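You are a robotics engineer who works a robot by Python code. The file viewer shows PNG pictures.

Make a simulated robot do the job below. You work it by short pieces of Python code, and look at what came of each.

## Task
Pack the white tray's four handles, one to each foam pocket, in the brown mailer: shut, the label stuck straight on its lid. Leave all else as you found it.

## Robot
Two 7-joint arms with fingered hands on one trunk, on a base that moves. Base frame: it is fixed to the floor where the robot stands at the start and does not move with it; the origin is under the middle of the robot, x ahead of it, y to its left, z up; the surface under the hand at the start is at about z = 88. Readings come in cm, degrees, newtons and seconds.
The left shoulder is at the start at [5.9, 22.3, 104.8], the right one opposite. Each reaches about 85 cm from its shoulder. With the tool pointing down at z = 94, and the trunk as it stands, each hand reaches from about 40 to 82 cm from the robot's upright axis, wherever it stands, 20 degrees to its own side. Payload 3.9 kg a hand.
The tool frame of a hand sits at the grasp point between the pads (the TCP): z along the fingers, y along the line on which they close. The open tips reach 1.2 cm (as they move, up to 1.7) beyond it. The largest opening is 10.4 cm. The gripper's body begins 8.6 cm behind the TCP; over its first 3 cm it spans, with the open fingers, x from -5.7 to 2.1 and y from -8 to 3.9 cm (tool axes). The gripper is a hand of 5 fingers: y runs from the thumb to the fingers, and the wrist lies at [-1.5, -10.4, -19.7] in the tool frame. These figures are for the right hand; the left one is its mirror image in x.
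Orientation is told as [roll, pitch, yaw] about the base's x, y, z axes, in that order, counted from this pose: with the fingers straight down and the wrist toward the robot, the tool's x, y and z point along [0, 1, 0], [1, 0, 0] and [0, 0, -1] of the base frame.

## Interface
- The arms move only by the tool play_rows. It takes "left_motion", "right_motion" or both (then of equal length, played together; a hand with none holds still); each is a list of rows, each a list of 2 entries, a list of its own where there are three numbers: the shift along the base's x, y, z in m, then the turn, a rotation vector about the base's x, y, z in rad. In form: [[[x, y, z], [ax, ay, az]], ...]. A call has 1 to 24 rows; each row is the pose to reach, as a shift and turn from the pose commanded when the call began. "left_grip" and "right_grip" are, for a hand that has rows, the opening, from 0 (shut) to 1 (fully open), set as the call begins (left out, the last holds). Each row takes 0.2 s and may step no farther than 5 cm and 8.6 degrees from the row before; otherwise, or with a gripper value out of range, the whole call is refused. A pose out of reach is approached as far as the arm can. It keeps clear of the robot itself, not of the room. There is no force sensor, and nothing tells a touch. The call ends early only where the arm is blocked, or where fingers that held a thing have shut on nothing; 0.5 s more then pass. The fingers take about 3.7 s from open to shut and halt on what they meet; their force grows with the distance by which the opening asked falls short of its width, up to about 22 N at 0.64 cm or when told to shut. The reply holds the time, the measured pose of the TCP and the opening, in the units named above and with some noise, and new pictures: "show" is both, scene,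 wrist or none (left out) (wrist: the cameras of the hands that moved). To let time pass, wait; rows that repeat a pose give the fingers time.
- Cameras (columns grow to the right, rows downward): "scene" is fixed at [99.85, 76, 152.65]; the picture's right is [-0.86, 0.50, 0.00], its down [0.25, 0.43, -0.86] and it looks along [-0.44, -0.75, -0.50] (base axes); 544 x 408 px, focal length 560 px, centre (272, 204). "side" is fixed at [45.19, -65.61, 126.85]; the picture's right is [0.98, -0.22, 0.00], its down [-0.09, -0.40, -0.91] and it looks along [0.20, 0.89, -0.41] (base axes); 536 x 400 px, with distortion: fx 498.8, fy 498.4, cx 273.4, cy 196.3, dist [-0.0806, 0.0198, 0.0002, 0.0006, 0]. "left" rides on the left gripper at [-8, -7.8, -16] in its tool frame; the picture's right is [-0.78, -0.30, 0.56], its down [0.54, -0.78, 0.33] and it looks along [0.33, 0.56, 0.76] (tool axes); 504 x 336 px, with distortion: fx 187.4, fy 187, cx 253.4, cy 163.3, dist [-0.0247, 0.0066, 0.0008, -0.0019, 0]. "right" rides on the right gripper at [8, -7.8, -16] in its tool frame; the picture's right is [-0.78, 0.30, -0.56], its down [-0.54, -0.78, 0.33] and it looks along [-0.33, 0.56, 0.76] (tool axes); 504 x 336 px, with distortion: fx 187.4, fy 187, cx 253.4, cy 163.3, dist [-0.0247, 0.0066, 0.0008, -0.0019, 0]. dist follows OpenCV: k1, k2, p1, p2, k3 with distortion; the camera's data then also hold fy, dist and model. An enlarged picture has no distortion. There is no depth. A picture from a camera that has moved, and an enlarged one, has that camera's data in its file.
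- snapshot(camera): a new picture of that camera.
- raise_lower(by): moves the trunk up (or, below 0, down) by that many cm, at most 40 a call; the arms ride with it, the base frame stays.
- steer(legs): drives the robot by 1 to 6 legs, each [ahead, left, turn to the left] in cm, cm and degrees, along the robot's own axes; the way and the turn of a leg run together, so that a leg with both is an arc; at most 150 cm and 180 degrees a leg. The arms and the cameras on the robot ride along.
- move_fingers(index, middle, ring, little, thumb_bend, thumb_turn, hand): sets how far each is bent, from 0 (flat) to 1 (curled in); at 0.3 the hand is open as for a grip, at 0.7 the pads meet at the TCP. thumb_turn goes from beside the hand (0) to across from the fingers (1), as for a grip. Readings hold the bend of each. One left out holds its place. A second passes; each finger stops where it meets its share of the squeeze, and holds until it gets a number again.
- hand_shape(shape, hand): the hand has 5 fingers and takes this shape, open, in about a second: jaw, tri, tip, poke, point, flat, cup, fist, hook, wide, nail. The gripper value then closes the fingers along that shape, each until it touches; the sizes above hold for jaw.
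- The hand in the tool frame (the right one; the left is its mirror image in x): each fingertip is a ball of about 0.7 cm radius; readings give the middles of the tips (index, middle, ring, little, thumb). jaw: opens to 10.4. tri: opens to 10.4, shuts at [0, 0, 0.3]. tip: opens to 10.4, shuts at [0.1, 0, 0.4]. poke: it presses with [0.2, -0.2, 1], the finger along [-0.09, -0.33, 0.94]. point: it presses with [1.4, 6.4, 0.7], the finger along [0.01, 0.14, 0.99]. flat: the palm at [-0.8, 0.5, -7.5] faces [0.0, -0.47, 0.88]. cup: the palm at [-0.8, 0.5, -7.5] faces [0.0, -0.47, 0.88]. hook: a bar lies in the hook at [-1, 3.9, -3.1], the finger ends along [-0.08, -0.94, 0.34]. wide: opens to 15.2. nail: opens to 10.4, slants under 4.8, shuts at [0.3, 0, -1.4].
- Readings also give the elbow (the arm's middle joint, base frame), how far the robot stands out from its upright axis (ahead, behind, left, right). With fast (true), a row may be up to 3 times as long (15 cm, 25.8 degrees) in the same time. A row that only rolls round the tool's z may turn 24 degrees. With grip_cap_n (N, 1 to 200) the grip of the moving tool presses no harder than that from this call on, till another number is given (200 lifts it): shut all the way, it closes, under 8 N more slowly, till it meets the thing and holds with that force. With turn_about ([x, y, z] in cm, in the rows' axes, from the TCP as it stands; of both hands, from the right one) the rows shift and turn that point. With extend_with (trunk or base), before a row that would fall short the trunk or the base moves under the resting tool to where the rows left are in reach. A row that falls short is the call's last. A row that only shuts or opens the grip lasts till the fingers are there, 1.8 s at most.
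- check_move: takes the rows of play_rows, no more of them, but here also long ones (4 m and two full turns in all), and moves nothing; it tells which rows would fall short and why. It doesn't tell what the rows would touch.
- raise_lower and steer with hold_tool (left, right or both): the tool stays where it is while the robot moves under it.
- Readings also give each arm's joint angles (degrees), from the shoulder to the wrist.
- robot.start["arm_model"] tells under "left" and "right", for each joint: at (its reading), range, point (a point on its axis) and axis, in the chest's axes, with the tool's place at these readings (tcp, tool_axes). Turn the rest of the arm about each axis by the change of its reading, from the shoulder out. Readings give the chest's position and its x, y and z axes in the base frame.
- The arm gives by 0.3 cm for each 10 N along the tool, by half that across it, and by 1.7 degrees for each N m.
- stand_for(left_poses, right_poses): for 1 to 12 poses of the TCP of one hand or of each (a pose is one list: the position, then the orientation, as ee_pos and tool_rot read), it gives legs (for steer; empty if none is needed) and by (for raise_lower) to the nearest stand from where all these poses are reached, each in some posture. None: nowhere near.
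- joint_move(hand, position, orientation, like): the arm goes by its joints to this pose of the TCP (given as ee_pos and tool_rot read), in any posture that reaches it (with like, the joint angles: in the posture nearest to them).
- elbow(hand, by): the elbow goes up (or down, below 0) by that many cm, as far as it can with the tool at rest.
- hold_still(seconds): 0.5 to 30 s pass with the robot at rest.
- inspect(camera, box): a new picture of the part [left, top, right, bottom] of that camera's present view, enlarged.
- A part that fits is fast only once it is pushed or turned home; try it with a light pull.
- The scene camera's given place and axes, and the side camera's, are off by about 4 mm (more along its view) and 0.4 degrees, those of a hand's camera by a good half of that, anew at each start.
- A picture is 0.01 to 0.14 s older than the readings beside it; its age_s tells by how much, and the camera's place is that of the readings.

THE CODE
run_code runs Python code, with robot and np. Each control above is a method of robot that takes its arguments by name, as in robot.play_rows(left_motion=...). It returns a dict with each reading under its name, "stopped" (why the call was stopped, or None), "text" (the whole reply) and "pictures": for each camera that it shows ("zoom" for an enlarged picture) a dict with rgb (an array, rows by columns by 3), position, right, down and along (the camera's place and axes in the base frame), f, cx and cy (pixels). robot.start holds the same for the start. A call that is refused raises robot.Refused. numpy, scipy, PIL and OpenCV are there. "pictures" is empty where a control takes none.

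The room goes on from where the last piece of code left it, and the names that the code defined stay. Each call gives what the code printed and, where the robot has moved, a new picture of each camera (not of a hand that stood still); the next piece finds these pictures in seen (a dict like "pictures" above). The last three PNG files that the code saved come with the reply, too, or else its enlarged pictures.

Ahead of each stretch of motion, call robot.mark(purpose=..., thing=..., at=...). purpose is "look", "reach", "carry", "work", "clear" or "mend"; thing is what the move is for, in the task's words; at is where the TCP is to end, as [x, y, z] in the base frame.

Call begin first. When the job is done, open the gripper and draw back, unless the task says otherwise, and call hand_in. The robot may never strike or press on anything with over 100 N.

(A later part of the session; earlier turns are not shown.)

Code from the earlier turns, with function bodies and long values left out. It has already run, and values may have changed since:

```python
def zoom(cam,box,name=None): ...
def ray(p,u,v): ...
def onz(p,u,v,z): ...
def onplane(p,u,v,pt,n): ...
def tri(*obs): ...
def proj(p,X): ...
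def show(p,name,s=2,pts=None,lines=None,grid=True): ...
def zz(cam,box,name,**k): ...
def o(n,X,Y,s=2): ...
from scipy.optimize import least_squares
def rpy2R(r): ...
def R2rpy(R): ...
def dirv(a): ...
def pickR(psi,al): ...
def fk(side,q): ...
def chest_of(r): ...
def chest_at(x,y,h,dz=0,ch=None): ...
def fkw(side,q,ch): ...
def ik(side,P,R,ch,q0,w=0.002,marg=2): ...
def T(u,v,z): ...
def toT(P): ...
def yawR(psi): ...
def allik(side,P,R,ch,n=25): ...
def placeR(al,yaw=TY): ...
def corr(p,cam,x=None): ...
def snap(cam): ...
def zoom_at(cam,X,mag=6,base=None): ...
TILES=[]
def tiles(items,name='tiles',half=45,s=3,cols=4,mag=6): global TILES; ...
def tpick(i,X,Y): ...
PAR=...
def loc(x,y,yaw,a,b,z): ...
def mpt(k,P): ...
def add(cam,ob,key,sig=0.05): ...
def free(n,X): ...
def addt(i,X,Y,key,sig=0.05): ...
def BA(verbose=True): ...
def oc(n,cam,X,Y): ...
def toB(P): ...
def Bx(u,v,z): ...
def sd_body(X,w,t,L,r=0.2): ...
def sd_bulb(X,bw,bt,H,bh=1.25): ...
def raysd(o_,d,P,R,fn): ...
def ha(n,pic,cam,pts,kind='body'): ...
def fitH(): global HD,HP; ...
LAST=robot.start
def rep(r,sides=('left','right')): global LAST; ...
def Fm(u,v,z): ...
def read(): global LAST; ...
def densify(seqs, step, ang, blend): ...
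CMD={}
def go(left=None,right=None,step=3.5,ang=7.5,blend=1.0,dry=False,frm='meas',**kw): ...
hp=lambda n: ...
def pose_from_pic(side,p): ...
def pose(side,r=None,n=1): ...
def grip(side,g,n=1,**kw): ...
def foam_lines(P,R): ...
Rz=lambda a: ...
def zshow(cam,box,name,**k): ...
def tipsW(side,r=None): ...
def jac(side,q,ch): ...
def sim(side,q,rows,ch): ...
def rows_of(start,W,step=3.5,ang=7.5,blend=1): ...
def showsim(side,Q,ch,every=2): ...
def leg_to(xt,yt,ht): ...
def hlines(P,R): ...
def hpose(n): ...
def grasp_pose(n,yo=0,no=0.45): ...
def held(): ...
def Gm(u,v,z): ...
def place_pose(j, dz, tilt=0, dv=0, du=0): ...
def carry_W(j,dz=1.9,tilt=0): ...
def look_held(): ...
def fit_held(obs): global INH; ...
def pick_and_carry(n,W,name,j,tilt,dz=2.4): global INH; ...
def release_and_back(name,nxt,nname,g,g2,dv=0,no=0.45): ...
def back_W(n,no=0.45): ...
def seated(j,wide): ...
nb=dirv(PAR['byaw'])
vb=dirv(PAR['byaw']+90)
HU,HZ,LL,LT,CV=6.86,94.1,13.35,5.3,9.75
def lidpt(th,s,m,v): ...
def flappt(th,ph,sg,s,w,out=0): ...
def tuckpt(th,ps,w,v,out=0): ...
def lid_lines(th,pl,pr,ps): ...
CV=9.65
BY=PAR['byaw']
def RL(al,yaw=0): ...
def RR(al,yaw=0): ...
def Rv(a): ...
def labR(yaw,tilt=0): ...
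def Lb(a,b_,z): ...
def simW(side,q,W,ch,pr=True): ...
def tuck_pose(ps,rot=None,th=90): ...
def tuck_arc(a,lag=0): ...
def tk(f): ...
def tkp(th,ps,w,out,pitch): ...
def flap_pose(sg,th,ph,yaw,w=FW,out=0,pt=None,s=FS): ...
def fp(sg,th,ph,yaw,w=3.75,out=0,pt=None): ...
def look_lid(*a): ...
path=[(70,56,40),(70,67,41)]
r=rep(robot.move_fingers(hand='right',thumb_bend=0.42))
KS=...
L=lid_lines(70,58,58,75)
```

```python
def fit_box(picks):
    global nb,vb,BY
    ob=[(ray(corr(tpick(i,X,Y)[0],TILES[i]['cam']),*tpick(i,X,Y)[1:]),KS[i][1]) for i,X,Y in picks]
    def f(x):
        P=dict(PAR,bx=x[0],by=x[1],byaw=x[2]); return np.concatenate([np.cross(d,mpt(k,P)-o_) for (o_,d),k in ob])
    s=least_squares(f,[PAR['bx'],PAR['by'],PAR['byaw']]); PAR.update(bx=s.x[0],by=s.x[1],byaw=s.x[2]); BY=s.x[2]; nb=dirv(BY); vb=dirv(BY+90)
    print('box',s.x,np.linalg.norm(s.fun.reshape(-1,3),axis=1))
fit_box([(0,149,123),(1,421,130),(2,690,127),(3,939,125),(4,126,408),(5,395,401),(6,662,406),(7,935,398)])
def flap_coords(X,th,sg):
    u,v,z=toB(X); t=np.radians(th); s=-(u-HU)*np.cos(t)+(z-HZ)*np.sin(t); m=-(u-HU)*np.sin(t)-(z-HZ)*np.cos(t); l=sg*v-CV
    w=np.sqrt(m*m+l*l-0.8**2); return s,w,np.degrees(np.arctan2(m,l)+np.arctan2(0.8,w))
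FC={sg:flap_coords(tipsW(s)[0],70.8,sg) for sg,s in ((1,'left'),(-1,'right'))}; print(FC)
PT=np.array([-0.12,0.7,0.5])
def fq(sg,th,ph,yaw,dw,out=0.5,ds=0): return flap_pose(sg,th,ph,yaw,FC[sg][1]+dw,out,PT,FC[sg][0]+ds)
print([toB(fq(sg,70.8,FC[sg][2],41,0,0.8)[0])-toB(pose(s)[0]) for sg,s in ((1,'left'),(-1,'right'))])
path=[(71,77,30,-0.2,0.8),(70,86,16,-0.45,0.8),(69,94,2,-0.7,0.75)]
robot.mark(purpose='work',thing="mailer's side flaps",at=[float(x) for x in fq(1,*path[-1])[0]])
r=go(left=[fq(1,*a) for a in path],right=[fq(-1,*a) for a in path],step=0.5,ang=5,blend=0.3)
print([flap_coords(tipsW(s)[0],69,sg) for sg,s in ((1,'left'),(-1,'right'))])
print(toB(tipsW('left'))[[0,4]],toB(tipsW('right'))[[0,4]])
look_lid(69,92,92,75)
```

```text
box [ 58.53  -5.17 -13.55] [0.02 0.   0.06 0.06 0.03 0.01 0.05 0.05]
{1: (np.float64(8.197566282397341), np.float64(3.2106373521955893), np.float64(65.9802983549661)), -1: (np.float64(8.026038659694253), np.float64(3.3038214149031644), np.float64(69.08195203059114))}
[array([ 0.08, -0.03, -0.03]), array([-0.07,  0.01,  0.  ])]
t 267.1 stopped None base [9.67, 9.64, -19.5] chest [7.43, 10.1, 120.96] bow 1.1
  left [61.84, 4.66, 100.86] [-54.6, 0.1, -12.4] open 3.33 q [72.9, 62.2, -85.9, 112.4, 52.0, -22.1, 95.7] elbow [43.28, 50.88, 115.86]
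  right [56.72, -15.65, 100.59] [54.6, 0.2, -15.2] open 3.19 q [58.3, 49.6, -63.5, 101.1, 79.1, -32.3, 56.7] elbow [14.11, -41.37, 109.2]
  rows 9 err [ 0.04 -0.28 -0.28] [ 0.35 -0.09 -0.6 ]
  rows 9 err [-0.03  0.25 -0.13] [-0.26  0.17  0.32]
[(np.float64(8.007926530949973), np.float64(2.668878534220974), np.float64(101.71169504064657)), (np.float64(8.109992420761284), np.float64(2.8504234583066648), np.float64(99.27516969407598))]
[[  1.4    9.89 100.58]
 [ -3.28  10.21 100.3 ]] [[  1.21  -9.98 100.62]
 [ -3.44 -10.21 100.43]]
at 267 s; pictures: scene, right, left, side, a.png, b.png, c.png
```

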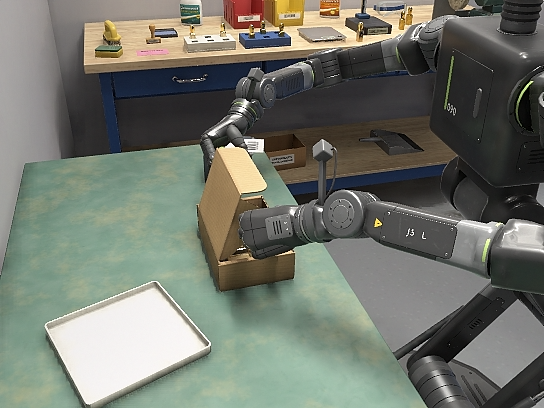

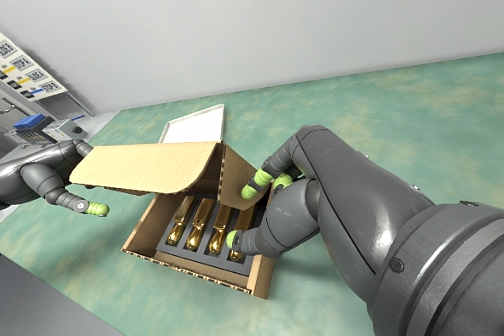

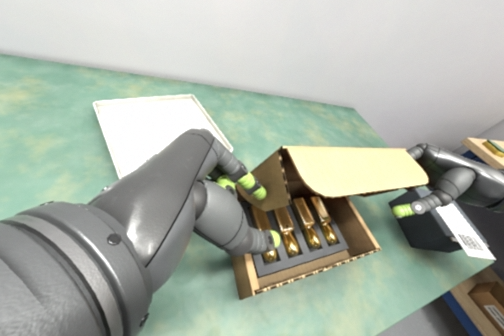

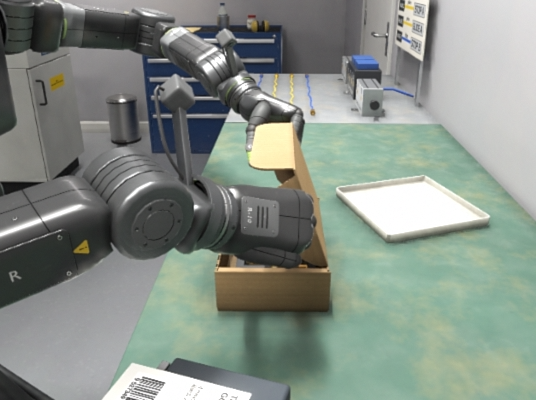

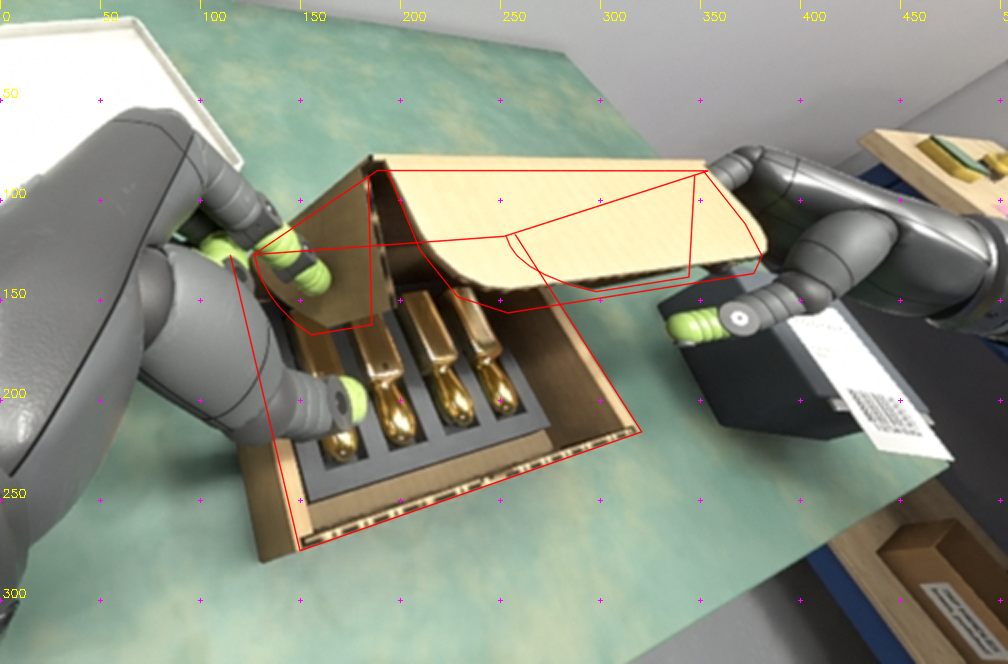

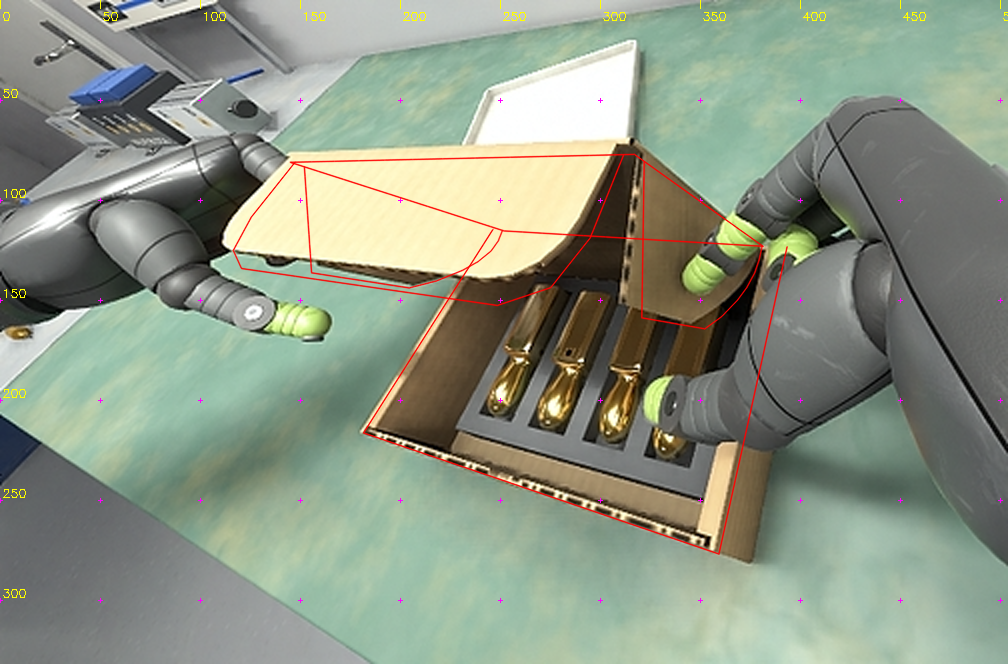

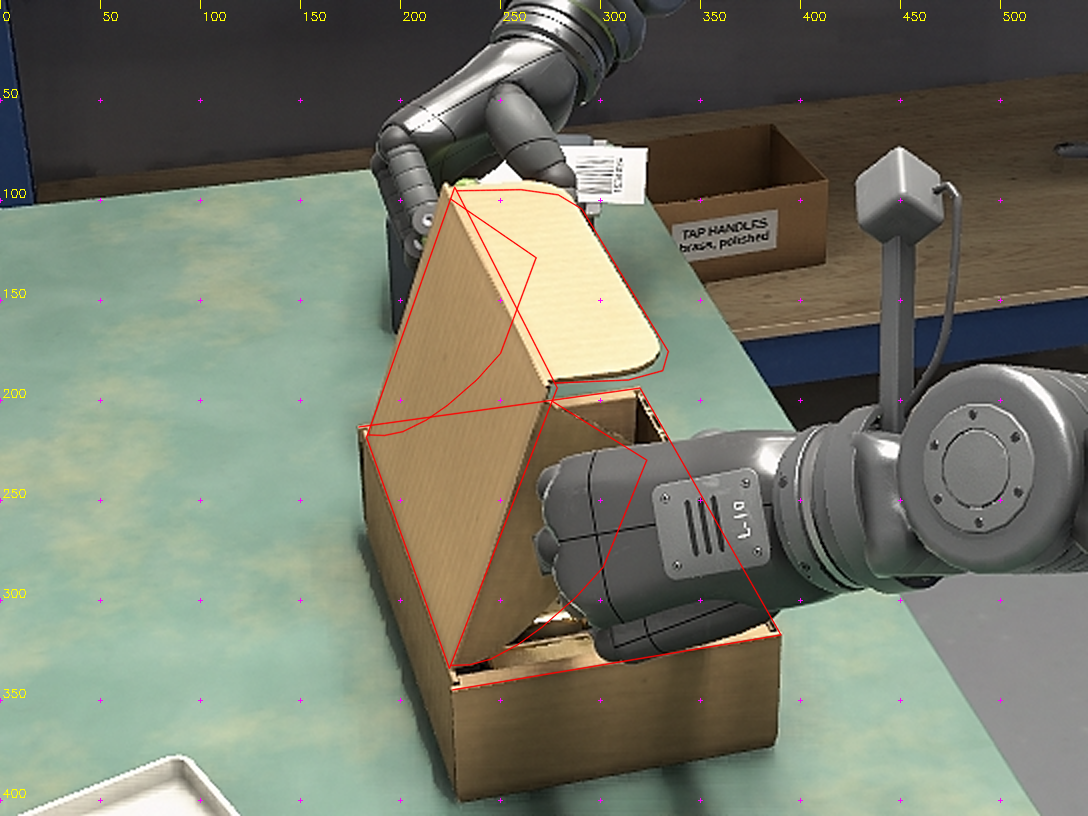

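```python
HG=lidpt(0,0,0,0); T0={s:tipsW(s)[0] for s in ('left','right')}; C0=dict(CMD); M0={s:pose(s) for s in ('left','right')}
def pull(s,d):
    sg=1 if s=='left' else -1; f=min(d/25,1)
    dR=Rv(-8*d/40)@Rz(-9*sg*f); X=HG+Rv(d)@(T0[s]-HG)+sg*vb*0.1*f
    off=C0[s][0]-M0[s][0]
    return X+dR@(M0[s][0]-T0[s])+off,dR@C0[s][1]
robot.mark(purpose='work',thing="mailer's lid",at=[float(x) for x in pull('left',40)[0]])
ds=[5,10,15,20,24]
r=go(left=[pull('left',d) for d in ds],right=[pull('right',d) for d in ds],step=0.7,ang=5,blend=0.3,frm='cmd')
print([flap_coords(tipsW(s)[0],47,sg) for sg,s in ((1,'left'),(-1,'right'))])
print(toB(tipsW('left'))[[0,4]],toB(tipsW('right'))[[0,4]])
look_lid(47,96,96,75)
```

```text
t 269.0 stopped None base [9.67, 9.64, -19.5] chest [7.41, 10.13, 120.96] bow 1.1
  left [59.69, 5.31, 98.07] [-55.4, 5.0, -21.0] open 3.34 q [82.1, 61.6, -100.7, 107.4, 93.2, -14.3, 57.0] elbow [43.78, 50.19, 117.81]
  right [54.64, -15.28, 97.7] [55.4, 5.1, -6.5] open 3.25 q [55.7, 48.2, -61.8, 95.4, 97.7, -38.6, 36.1] elbow [14.05, -40.56, 108.31]
  rows 7 err [-0.16 -0.26 -0.27] [ 0.09  0.13 -0.85]
  rows 7 err [-0.11  0.23 -0.09] [-0.11  0.25  0.19]
[(np.float64(7.985564817546946), np.float64(3.117371458475009), np.float64(95.898454687652)), (np.float64(8.164156718754384), np.float64(3.2056267974269184), np.float64(94.93577170652314))]
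[[-0.91 10.13 97.77]
 [-5.68 11.1  97.94]] [[ -1.09 -10.17  97.85]
 [ -5.77 -11.06  97.94]]
at 269 s; pictures: scene, right, left, side, a.png, b.png, c.png
```

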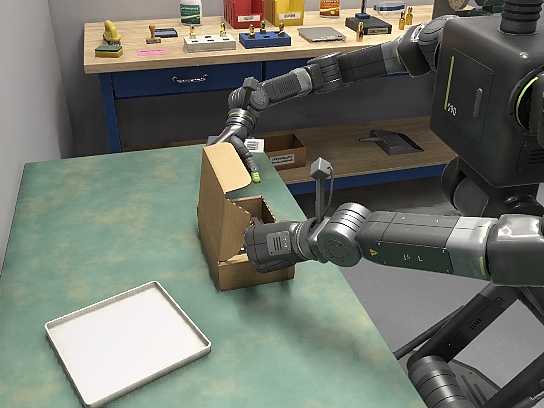

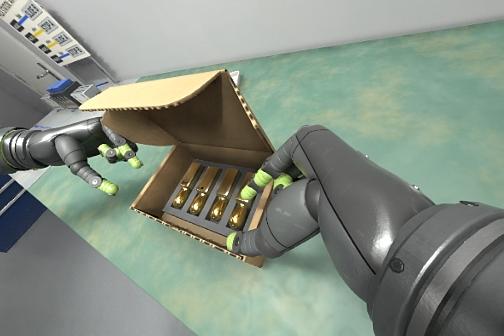

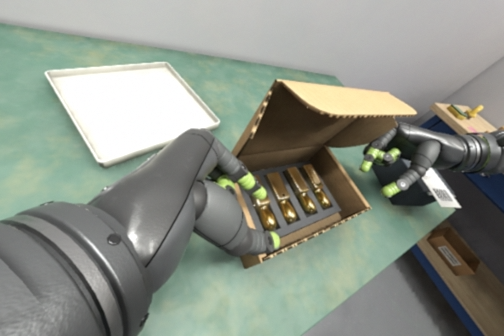

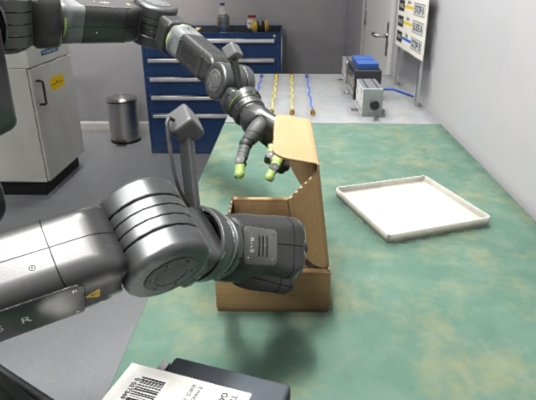

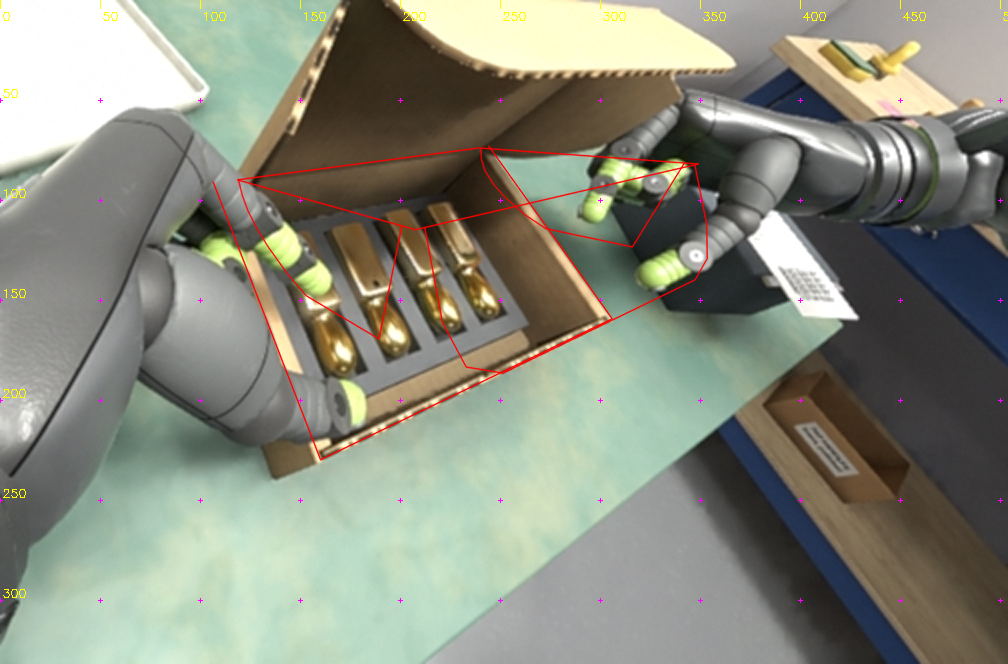

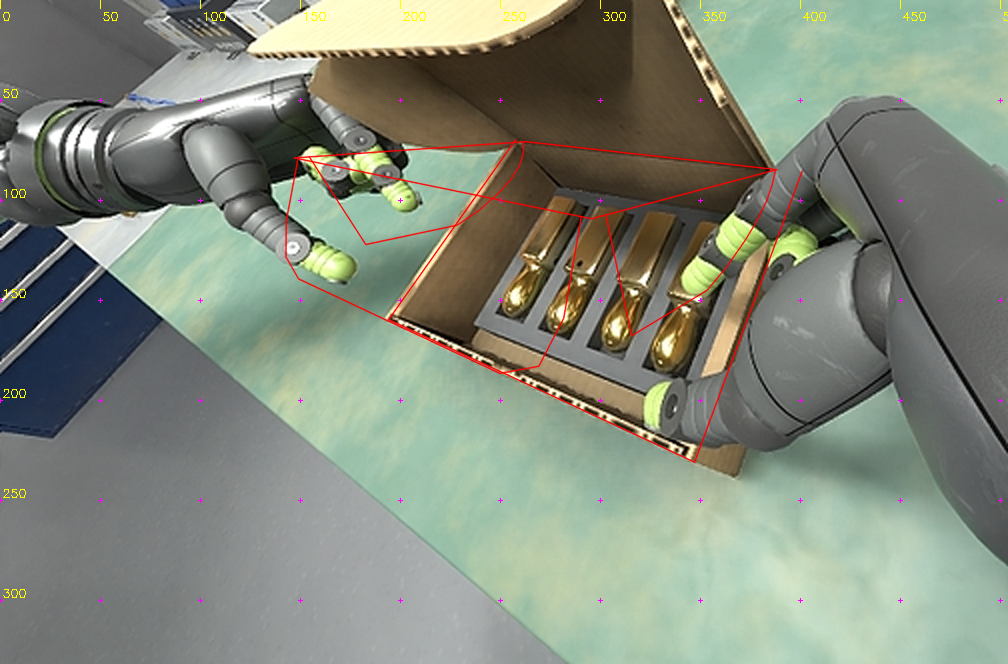

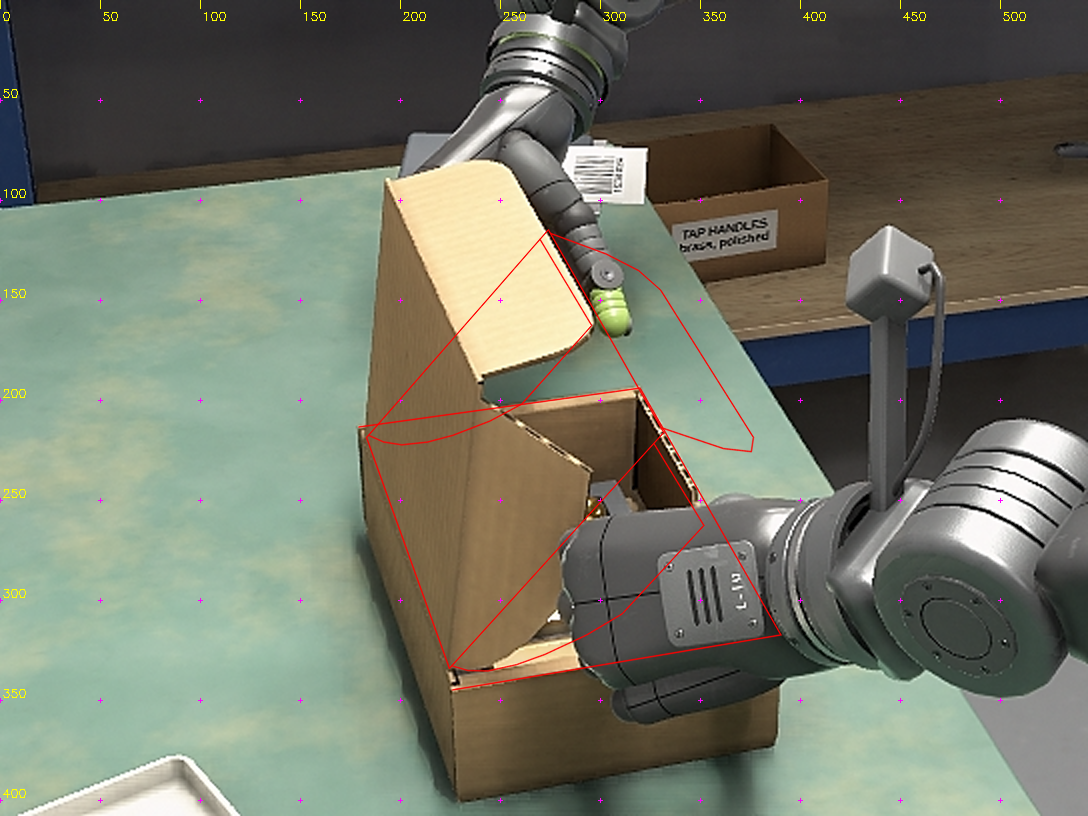

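```python
TH_=np.array([0.25,-4.15,0.3]); IX_=np.array([-0.1,0.6,0.45])
def HR(sg,al,yaw,p): return Rv(p)@(RL(al,yaw) if sg>0 else RR(al,-yaw))
def at(sg,X,pt,R): return X-R@(pt*[sg,1,1]),R
def planB(sg,al=32,p0=4,p1=30,th0=84):
    R=HR(sg,al,-22,p0)
    A=[at(sg,Bx(0,sg*14.5,99.5),IX_,HR(sg,50,-10,-3)),at(sg,Bx(6.5,sg*14.5,102.5),IX_,HR(sg,36,-19,2)),at(sg,flappt(th0,58,sg,8.5,3.3,1.8),TH_,R)]
    B=[at(sg,flappt(th0,ph,sg,8.5,3.3,0.93),TH_,R) for ph in (60,72,84,94)]
    C=[at(sg,lidpt(th,8.6,-0.87,sg*8.2),IX_,HR(sg,al,-22,p0+(p1-p0)*(th0-th)/(th0-29))) for th in (78,70,62,54,46,38,29)]
    return A,B,C
print(LAST['left_fingertips'],LAST['right_fingertips'])
ch=chest_of(LAST)
for sg,s in ((1,'left'),(-1,'right')):
    A,B,C=planB(sg)
    simW(s,LAST[s+'_joint angles'],[('A',A),('B',B),('C1',C[:4]),('C2',C[4:])],ch)
A,B,C=planB(1)
for (P,R),th in zip(B+C,[84]*4+[78,70,62,54,46,38,29]): print(th,toB(P+R@IX_),toB(P+R@TH_),np.array(flap_coords(P+R@TH_,th,1)))
look_lid(84,60,60,72)
```

```text
[[-0.05, 0.5, 0.41], [0.72, -0.28, -5.86], [2.48, -0.41, -6.51], [3.62, -0.45, -7.15], [0.35, -4.35, 0.27]] [[0.21, 0.41, 0.37], [-0.95, -0.19, -5.79], [-2.53, -0.51, -6.62], [-3.62, -0.6, -7.11], [-0.24, -4.33, 0.29]]
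  A        [ 90.  48. -93.  86. 103. -38.  24.] marg j4 37 |q6|min 17 elb [ 36.  55. 120.] wr [ 59.  36. 119.]
  B        [ 91.  47. -95.  90.  98. -36.  32.] marg j3 52 |q6|min 36 elb [ 36.  54. 121.] wr [ 58.  33. 118.]
  C1       [ 89.  55. -97. 109.  58. -26.  60.] marg j4 35 |q6|min 26 elb [ 33.  58. 120.] wr [ 50.  33. 115.]
  C2       [ 70.  59. -86. 119.  21. -28.  78.] marg j4 25 |q6|min 27 elb [ 30.  59. 114.] wr [ 44.  33. 110.]
  A        [ 74.  32. -64.  70.  95. -57.  10.] marg j4 50 |q6|min 41 elb [ 33. -29. 113.] wr [ 60. -17. 119.]
  B        [ 74.  32. -65.  76.  91. -55.  16.] marg j2 55 |q6|min 55 elb [ 33. -29. 113.] wr [ 58. -14. 118.]
  C1       [ 66.  43. -66.  98.  76. -40.  25.] marg j4 46 |q6|min 40 elb [ 28. -34. 111.] wr [ 50. -14. 115.]
  C2       [ 56.  48. -65. 108.  56. -28.  32.] marg j4 36 |q6|min 28 elb [ 24. -36. 108.] wr [ 45. -14. 110.]
84 [  7.84   9.98 102.66] [  3.59  12.11 102.3 ] [ 8.5   3.33 57.75]
84 [  7.38   9.43 102.61] [  3.14  11.55 102.26] [ 8.5   3.33 69.75]
84 [  7.05   8.79 102.58] [  2.8   10.92 102.22] [ 8.5   3.33 81.75]
84 [  6.88   8.22 102.56] [  2.63  10.35 102.2 ] [ 8.5   3.33 91.75]
78 [  5.92   8.2  102.69] [  1.7   10.33 102.13] [ 8.93  3.35 92.07]
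70 [  4.74   8.2  102.48] [  0.56  10.33 101.64] [ 9.24  3.32 92.09]
62 [  3.59   8.2  102.1 ] [ -0.52  10.33 100.99] [ 9.55  3.26 92.13]
54 [  2.51   8.2  101.57] [ -1.52  10.33 100.18] [ 9.85  3.18 92.18]
46 [  1.51   8.2  100.89] [-2.42 10.33 99.24] [10.15  3.07 92.26]
38 [  0.62   8.2  100.08] [-3.2  10.33 98.18] [10.43  2.95 92.35]
29 [-0.24  8.2  99.03] [-3.9  10.33 96.85] [10.75  2.78 92.49]
at 269 s; pictures: a.png, b.png, c.png
```

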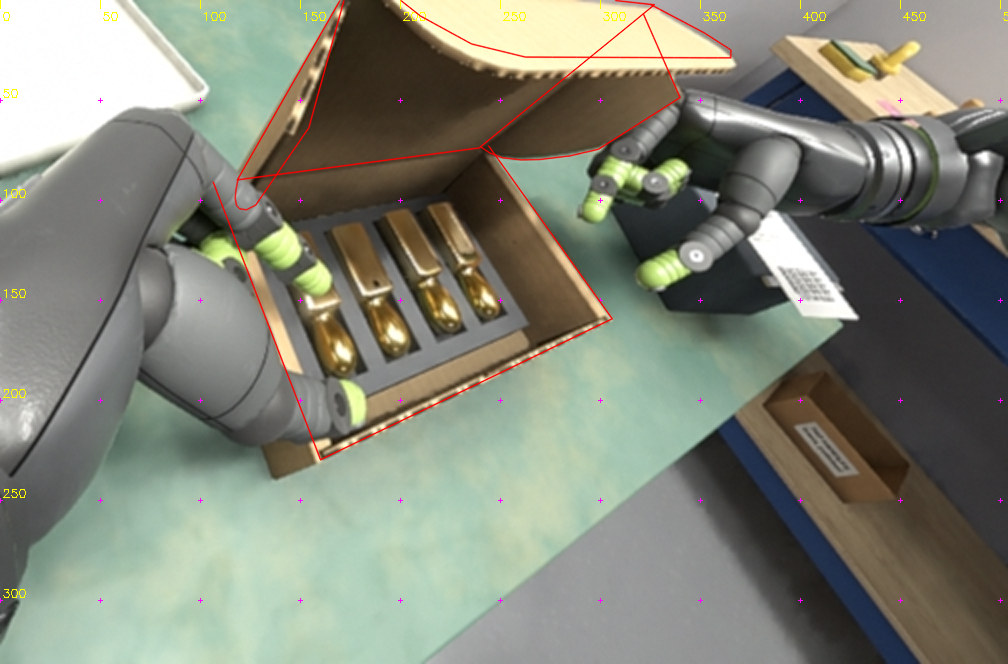

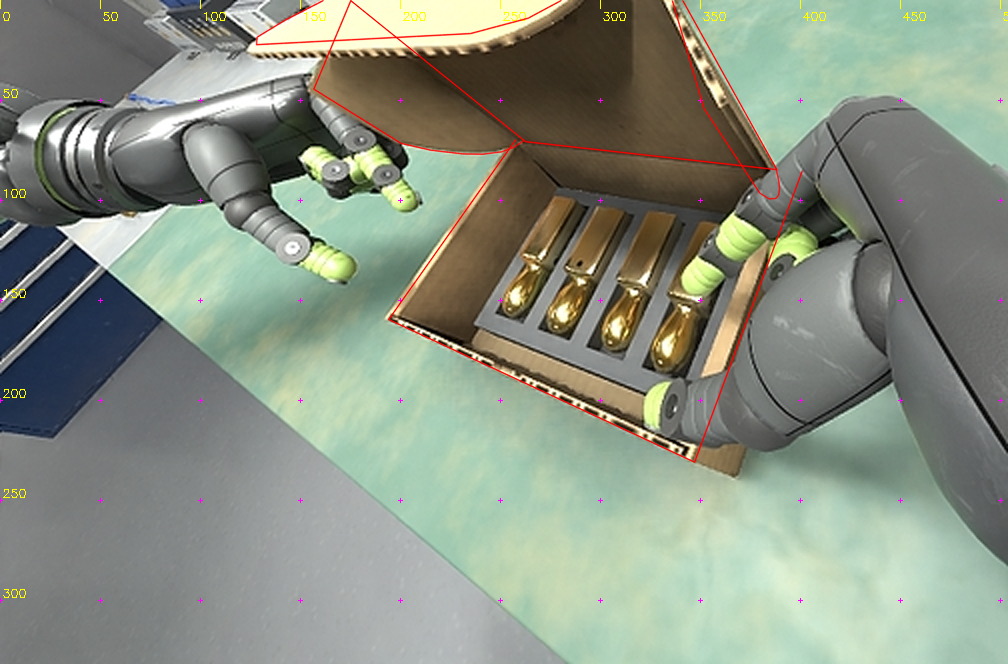

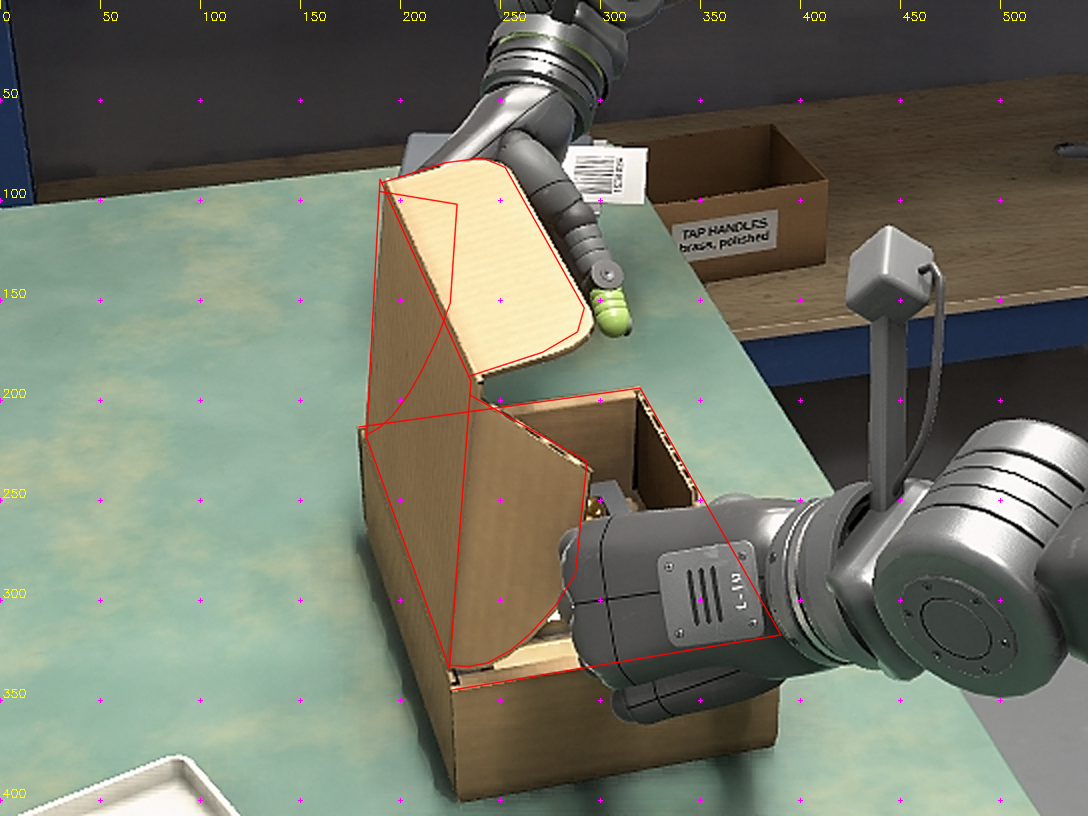

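```python
TH_=np.array([0.3,-4.33,0.28]); IX_=np.array([-0.1,0.5,0.4])
AL_,BL_,CL_=planB(1,th0=82.5); AR_,BR_,CR_=planB(-1,th0=82.5)
robot.mark(purpose='mend',thing="mailer's side flaps",at=[float(x) for x in BL_[-1][0]])
c=go(left=AL_+BL_+CL_,right=AR_+BR_+CR_,dry=True)
if 'every row' in c['text']:
    r=go(left=AL_+BL_,right=AR_+BR_,step=[2.5,2.5,1.5,0.8,0.6,0.6,0.6],ang=6,blend=0.5)
    print(toB(tipsW('left'))[[0,4]],toB(tipsW('right'))[[0,4]])
    look_lid(82.5,93,93,73)
```

```text
11 rows: every row is in reach
left fingertips at the last pose, as now bent (base frame): [[60.3, 2.7, 99.1], [59.6, 7.1, 103.8], [60.6, 8.6, 103.7], [61.2, 9.7, 103.8], [57.3, 5.8, 96.8]]
right fingertips at the last pose, as now bent (base frame): [[56.2, -13.1, 98.9], [53.8, -16.8, 103.4], [53.8, -18.6, 103.5], [53.9, -19.8, 103.5], [52.2, -14.5, 96.6]]
t 272.4 stopped None base [9.67, 9.64, -19.5] chest [7.35, 10.16, 121.05] bow 1.1
  left [66.78, 1.78, 102.72] [-30.5, -3.9, -35.6] open 3.22 q [91.1, 47.4, -94.6, 90.8, 96.3, -35.9, 33.1] elbow [48.5, 43.52, 120.71]
  right [62.62, -15.18, 102.64] [30.5, -3.6, 8.4] open 3.11 q [73.3, 32.9, -65.0, 77.6, 90.6, -54.8, 17.3] elbow [24.08, -36.88, 113.15]
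  rows 14 err [ 0.05 -0.    0.04] [-0.16 -0.27 -0.02]
  rows 14 err [ 0.    0.11 -0.08] [ 0.06 -0.03 -0.06]
[[  6.8    8.21 102.51]
 [  2.55  10.21 102.05]] [[  6.59  -8.02 102.5 ]
 [  2.53 -10.11 101.99]]
at 273 s; pictures: scene, right, left, side, a.png, b.png, c.png
```

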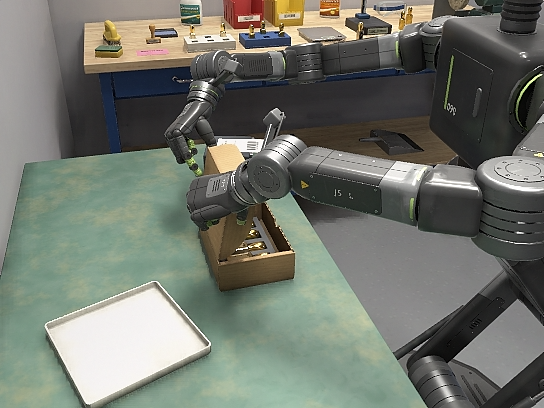

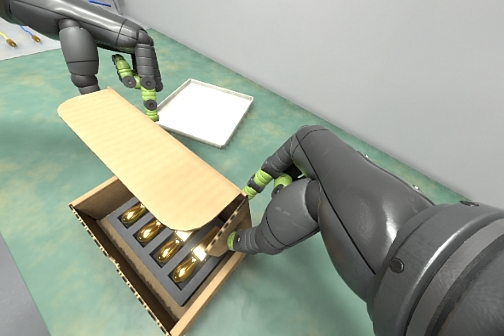

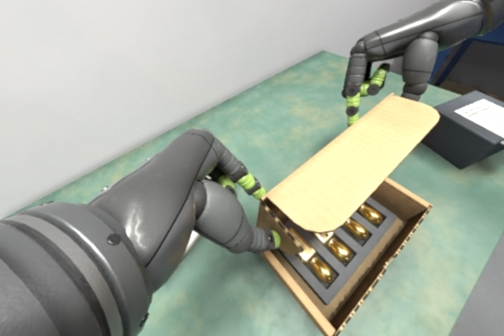

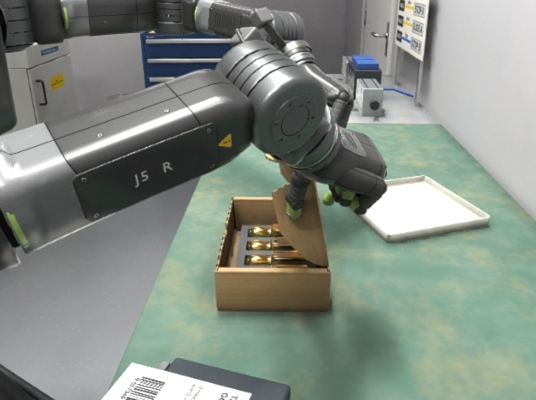

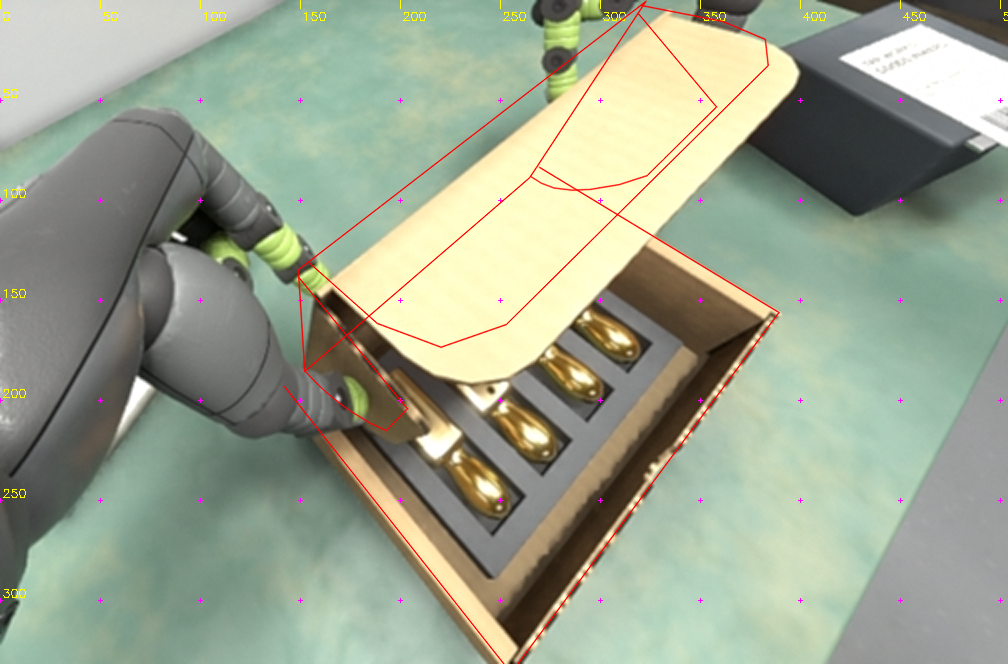

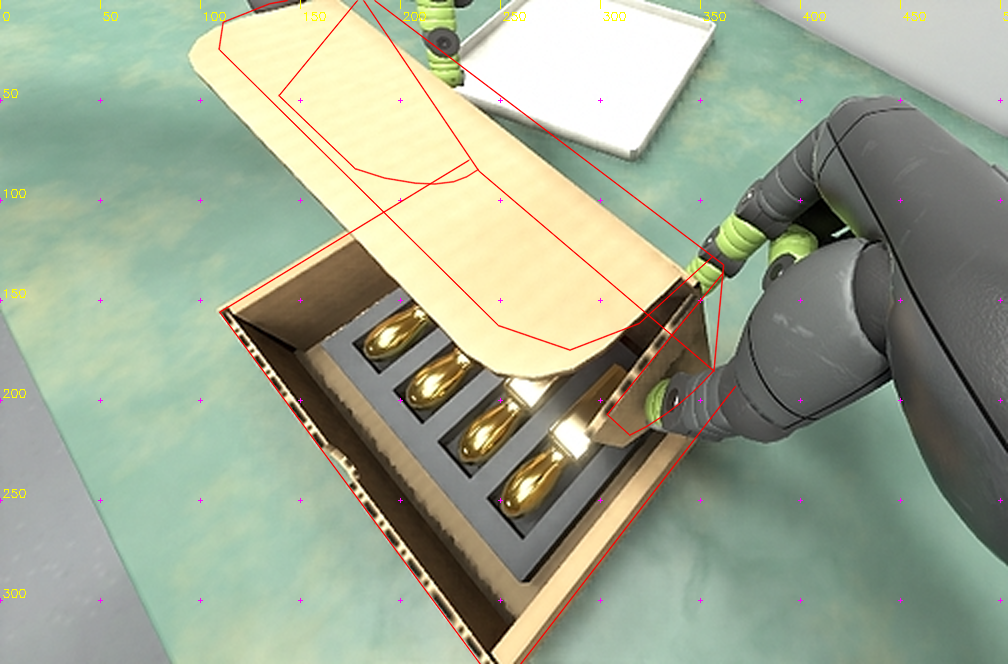

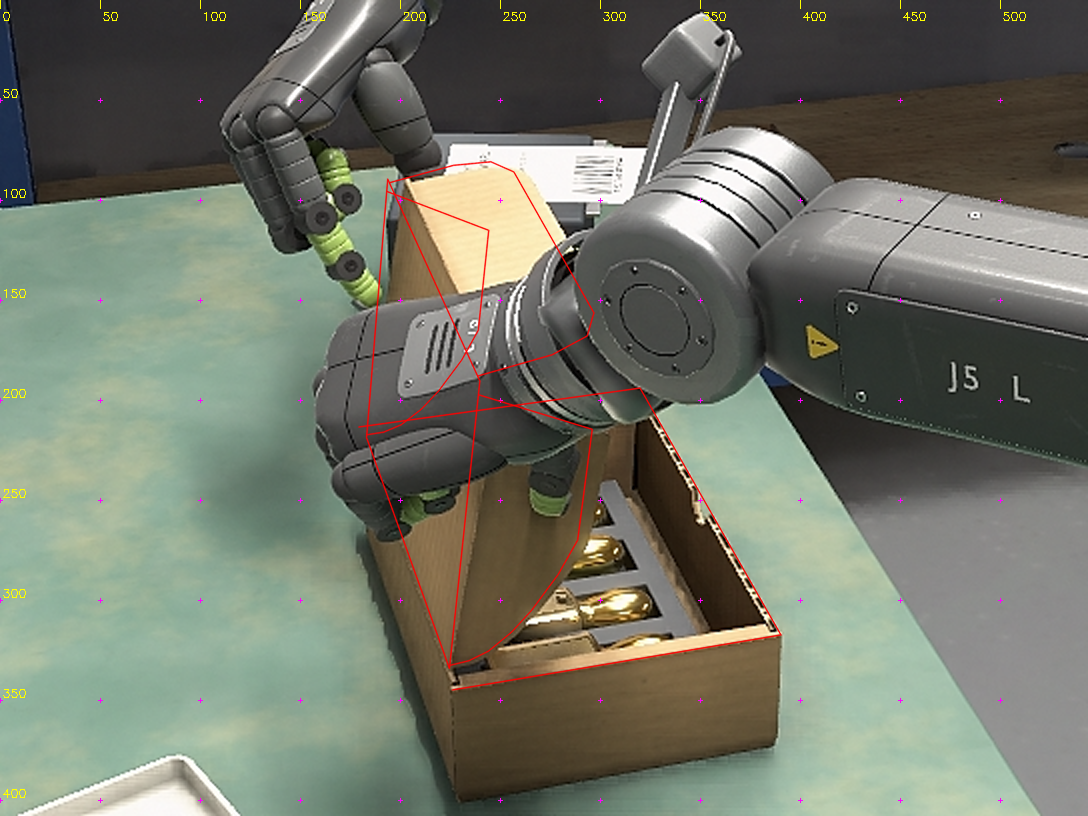

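```python
robot.mark(purpose='work',thing="mailer's lid",at=[float(x) for x in CL_[-1][0]])
r=go(left=CL_[:5],right=CR_[:5],step=0.9,ang=6,blend=0.3,frm='cmd')
print(toB(tipsW('left'))[[0,4]],toB(tipsW('right'))[[0,4]])
look_lid(46,95,95,73)
```

```text
t 274.7 stopped None base [9.67, 9.64, -19.5] chest [7.52, 10.06, 120.84] bow 1.1
  left [61.6, 2.93, 101.15] [-23.4, -20.0, -37.2] open 3.34 q [85.2, 57.2, -95.3, 113.5, 46.1, -26.7, 67.7] elbow [44.98, 48.12, 118.79]
  right [57.49, -14.11, 101.0] [23.6, -20.1, 10.2] open 3.49 q [63.9, 45.8, -66.2, 102.6, 71.2, -36.0, 26.8] elbow [16.98, -40.32, 110.46]
  rows 8 err [-0.01  0.09  0.01] [ 0.11 -0.21 -0.08]
  rows 8 err [-0.   -0.04  0.01] [ 0.07 -0.17  0.29]
[[  1.5    8.21 100.8 ]
 [ -2.18  10.74  99.08]] [[  1.5   -8.08 100.95]
 [ -2.4  -10.49  99.11]]
at 275 s; pictures: scene, right, left, side, a.png, b.png, c.png
```

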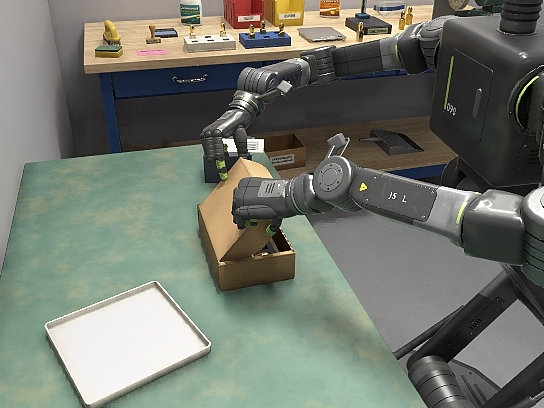

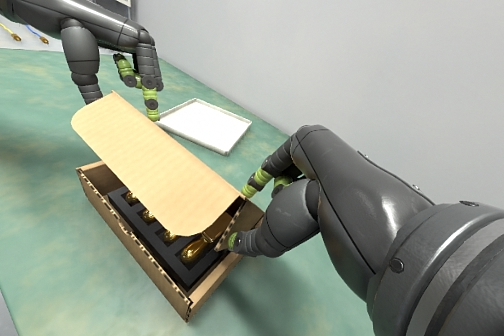

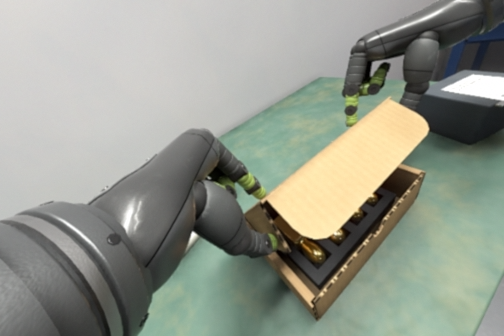

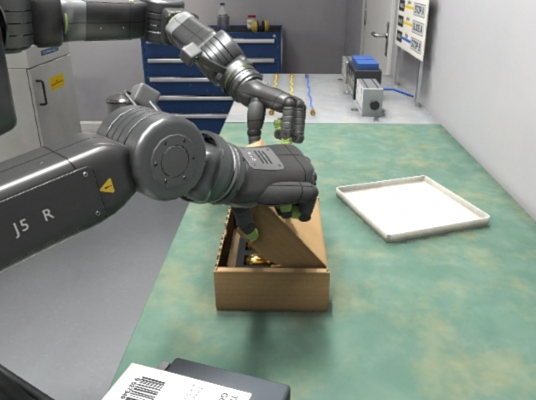

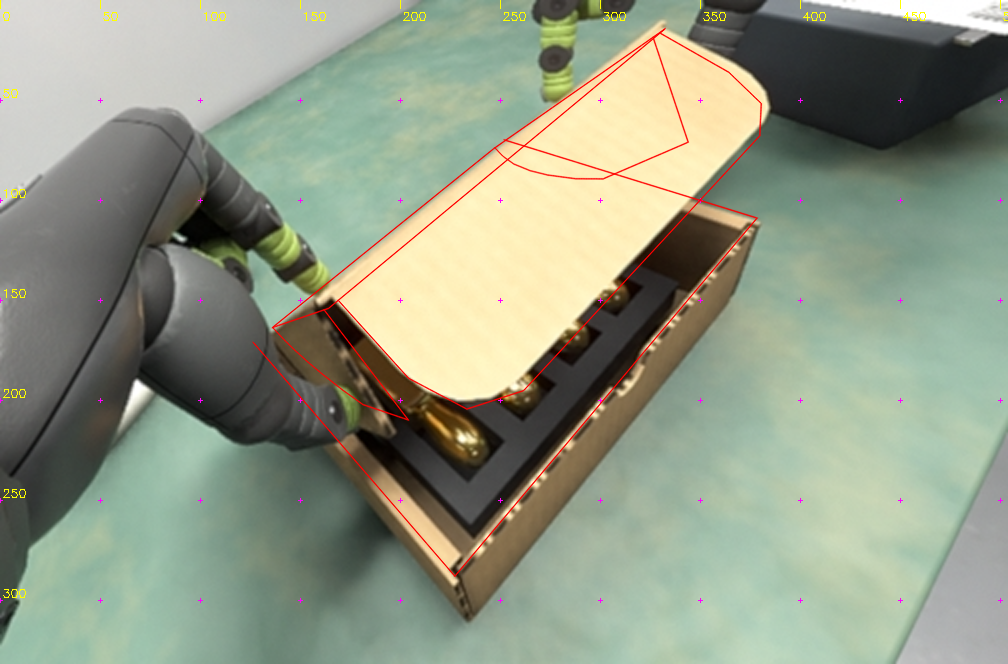

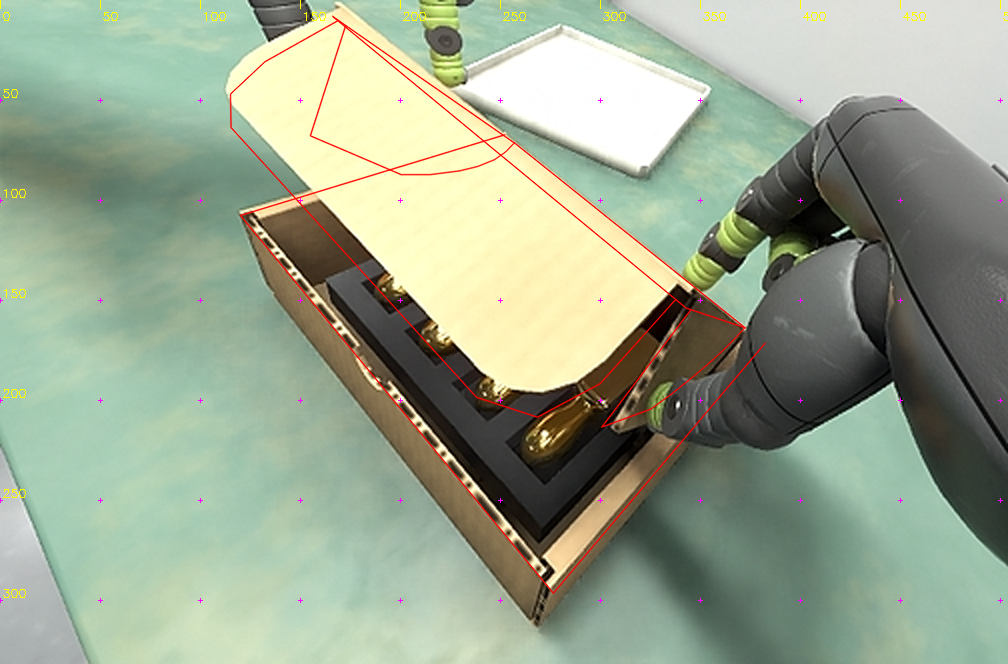

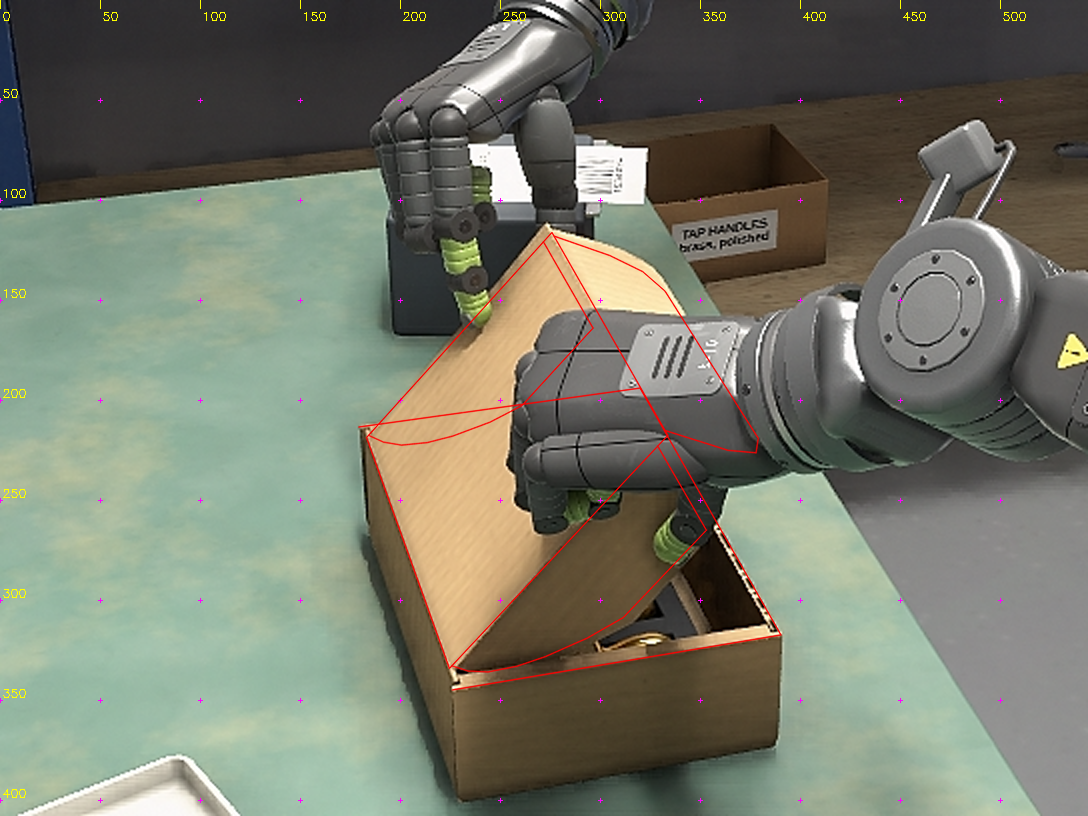

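```python
zshow('scene',[210,215,300,283],'a',s=2,grid=False); zshow('side',[230,215,335,290],'b',s=2,grid=False)
print(LAST['left_fingertips'],LAST['right_fingertips'])
```

```text
[[-0.11, 0.51, 0.53], [0.72, -0.28, -5.86], [2.48, -0.41, -6.51], [3.62, -0.45, -7.15], [0.7, -4.2, 0.29]] [[0.24, 0.56, 0.43], [-0.95, -0.19, -5.79], [-2.53, -0.51, -6.62], [-3.62, -0.6, -7.11], [-0.4, -4.34, 0.32]]
at 275 s; pictures: a.png, b.png
```

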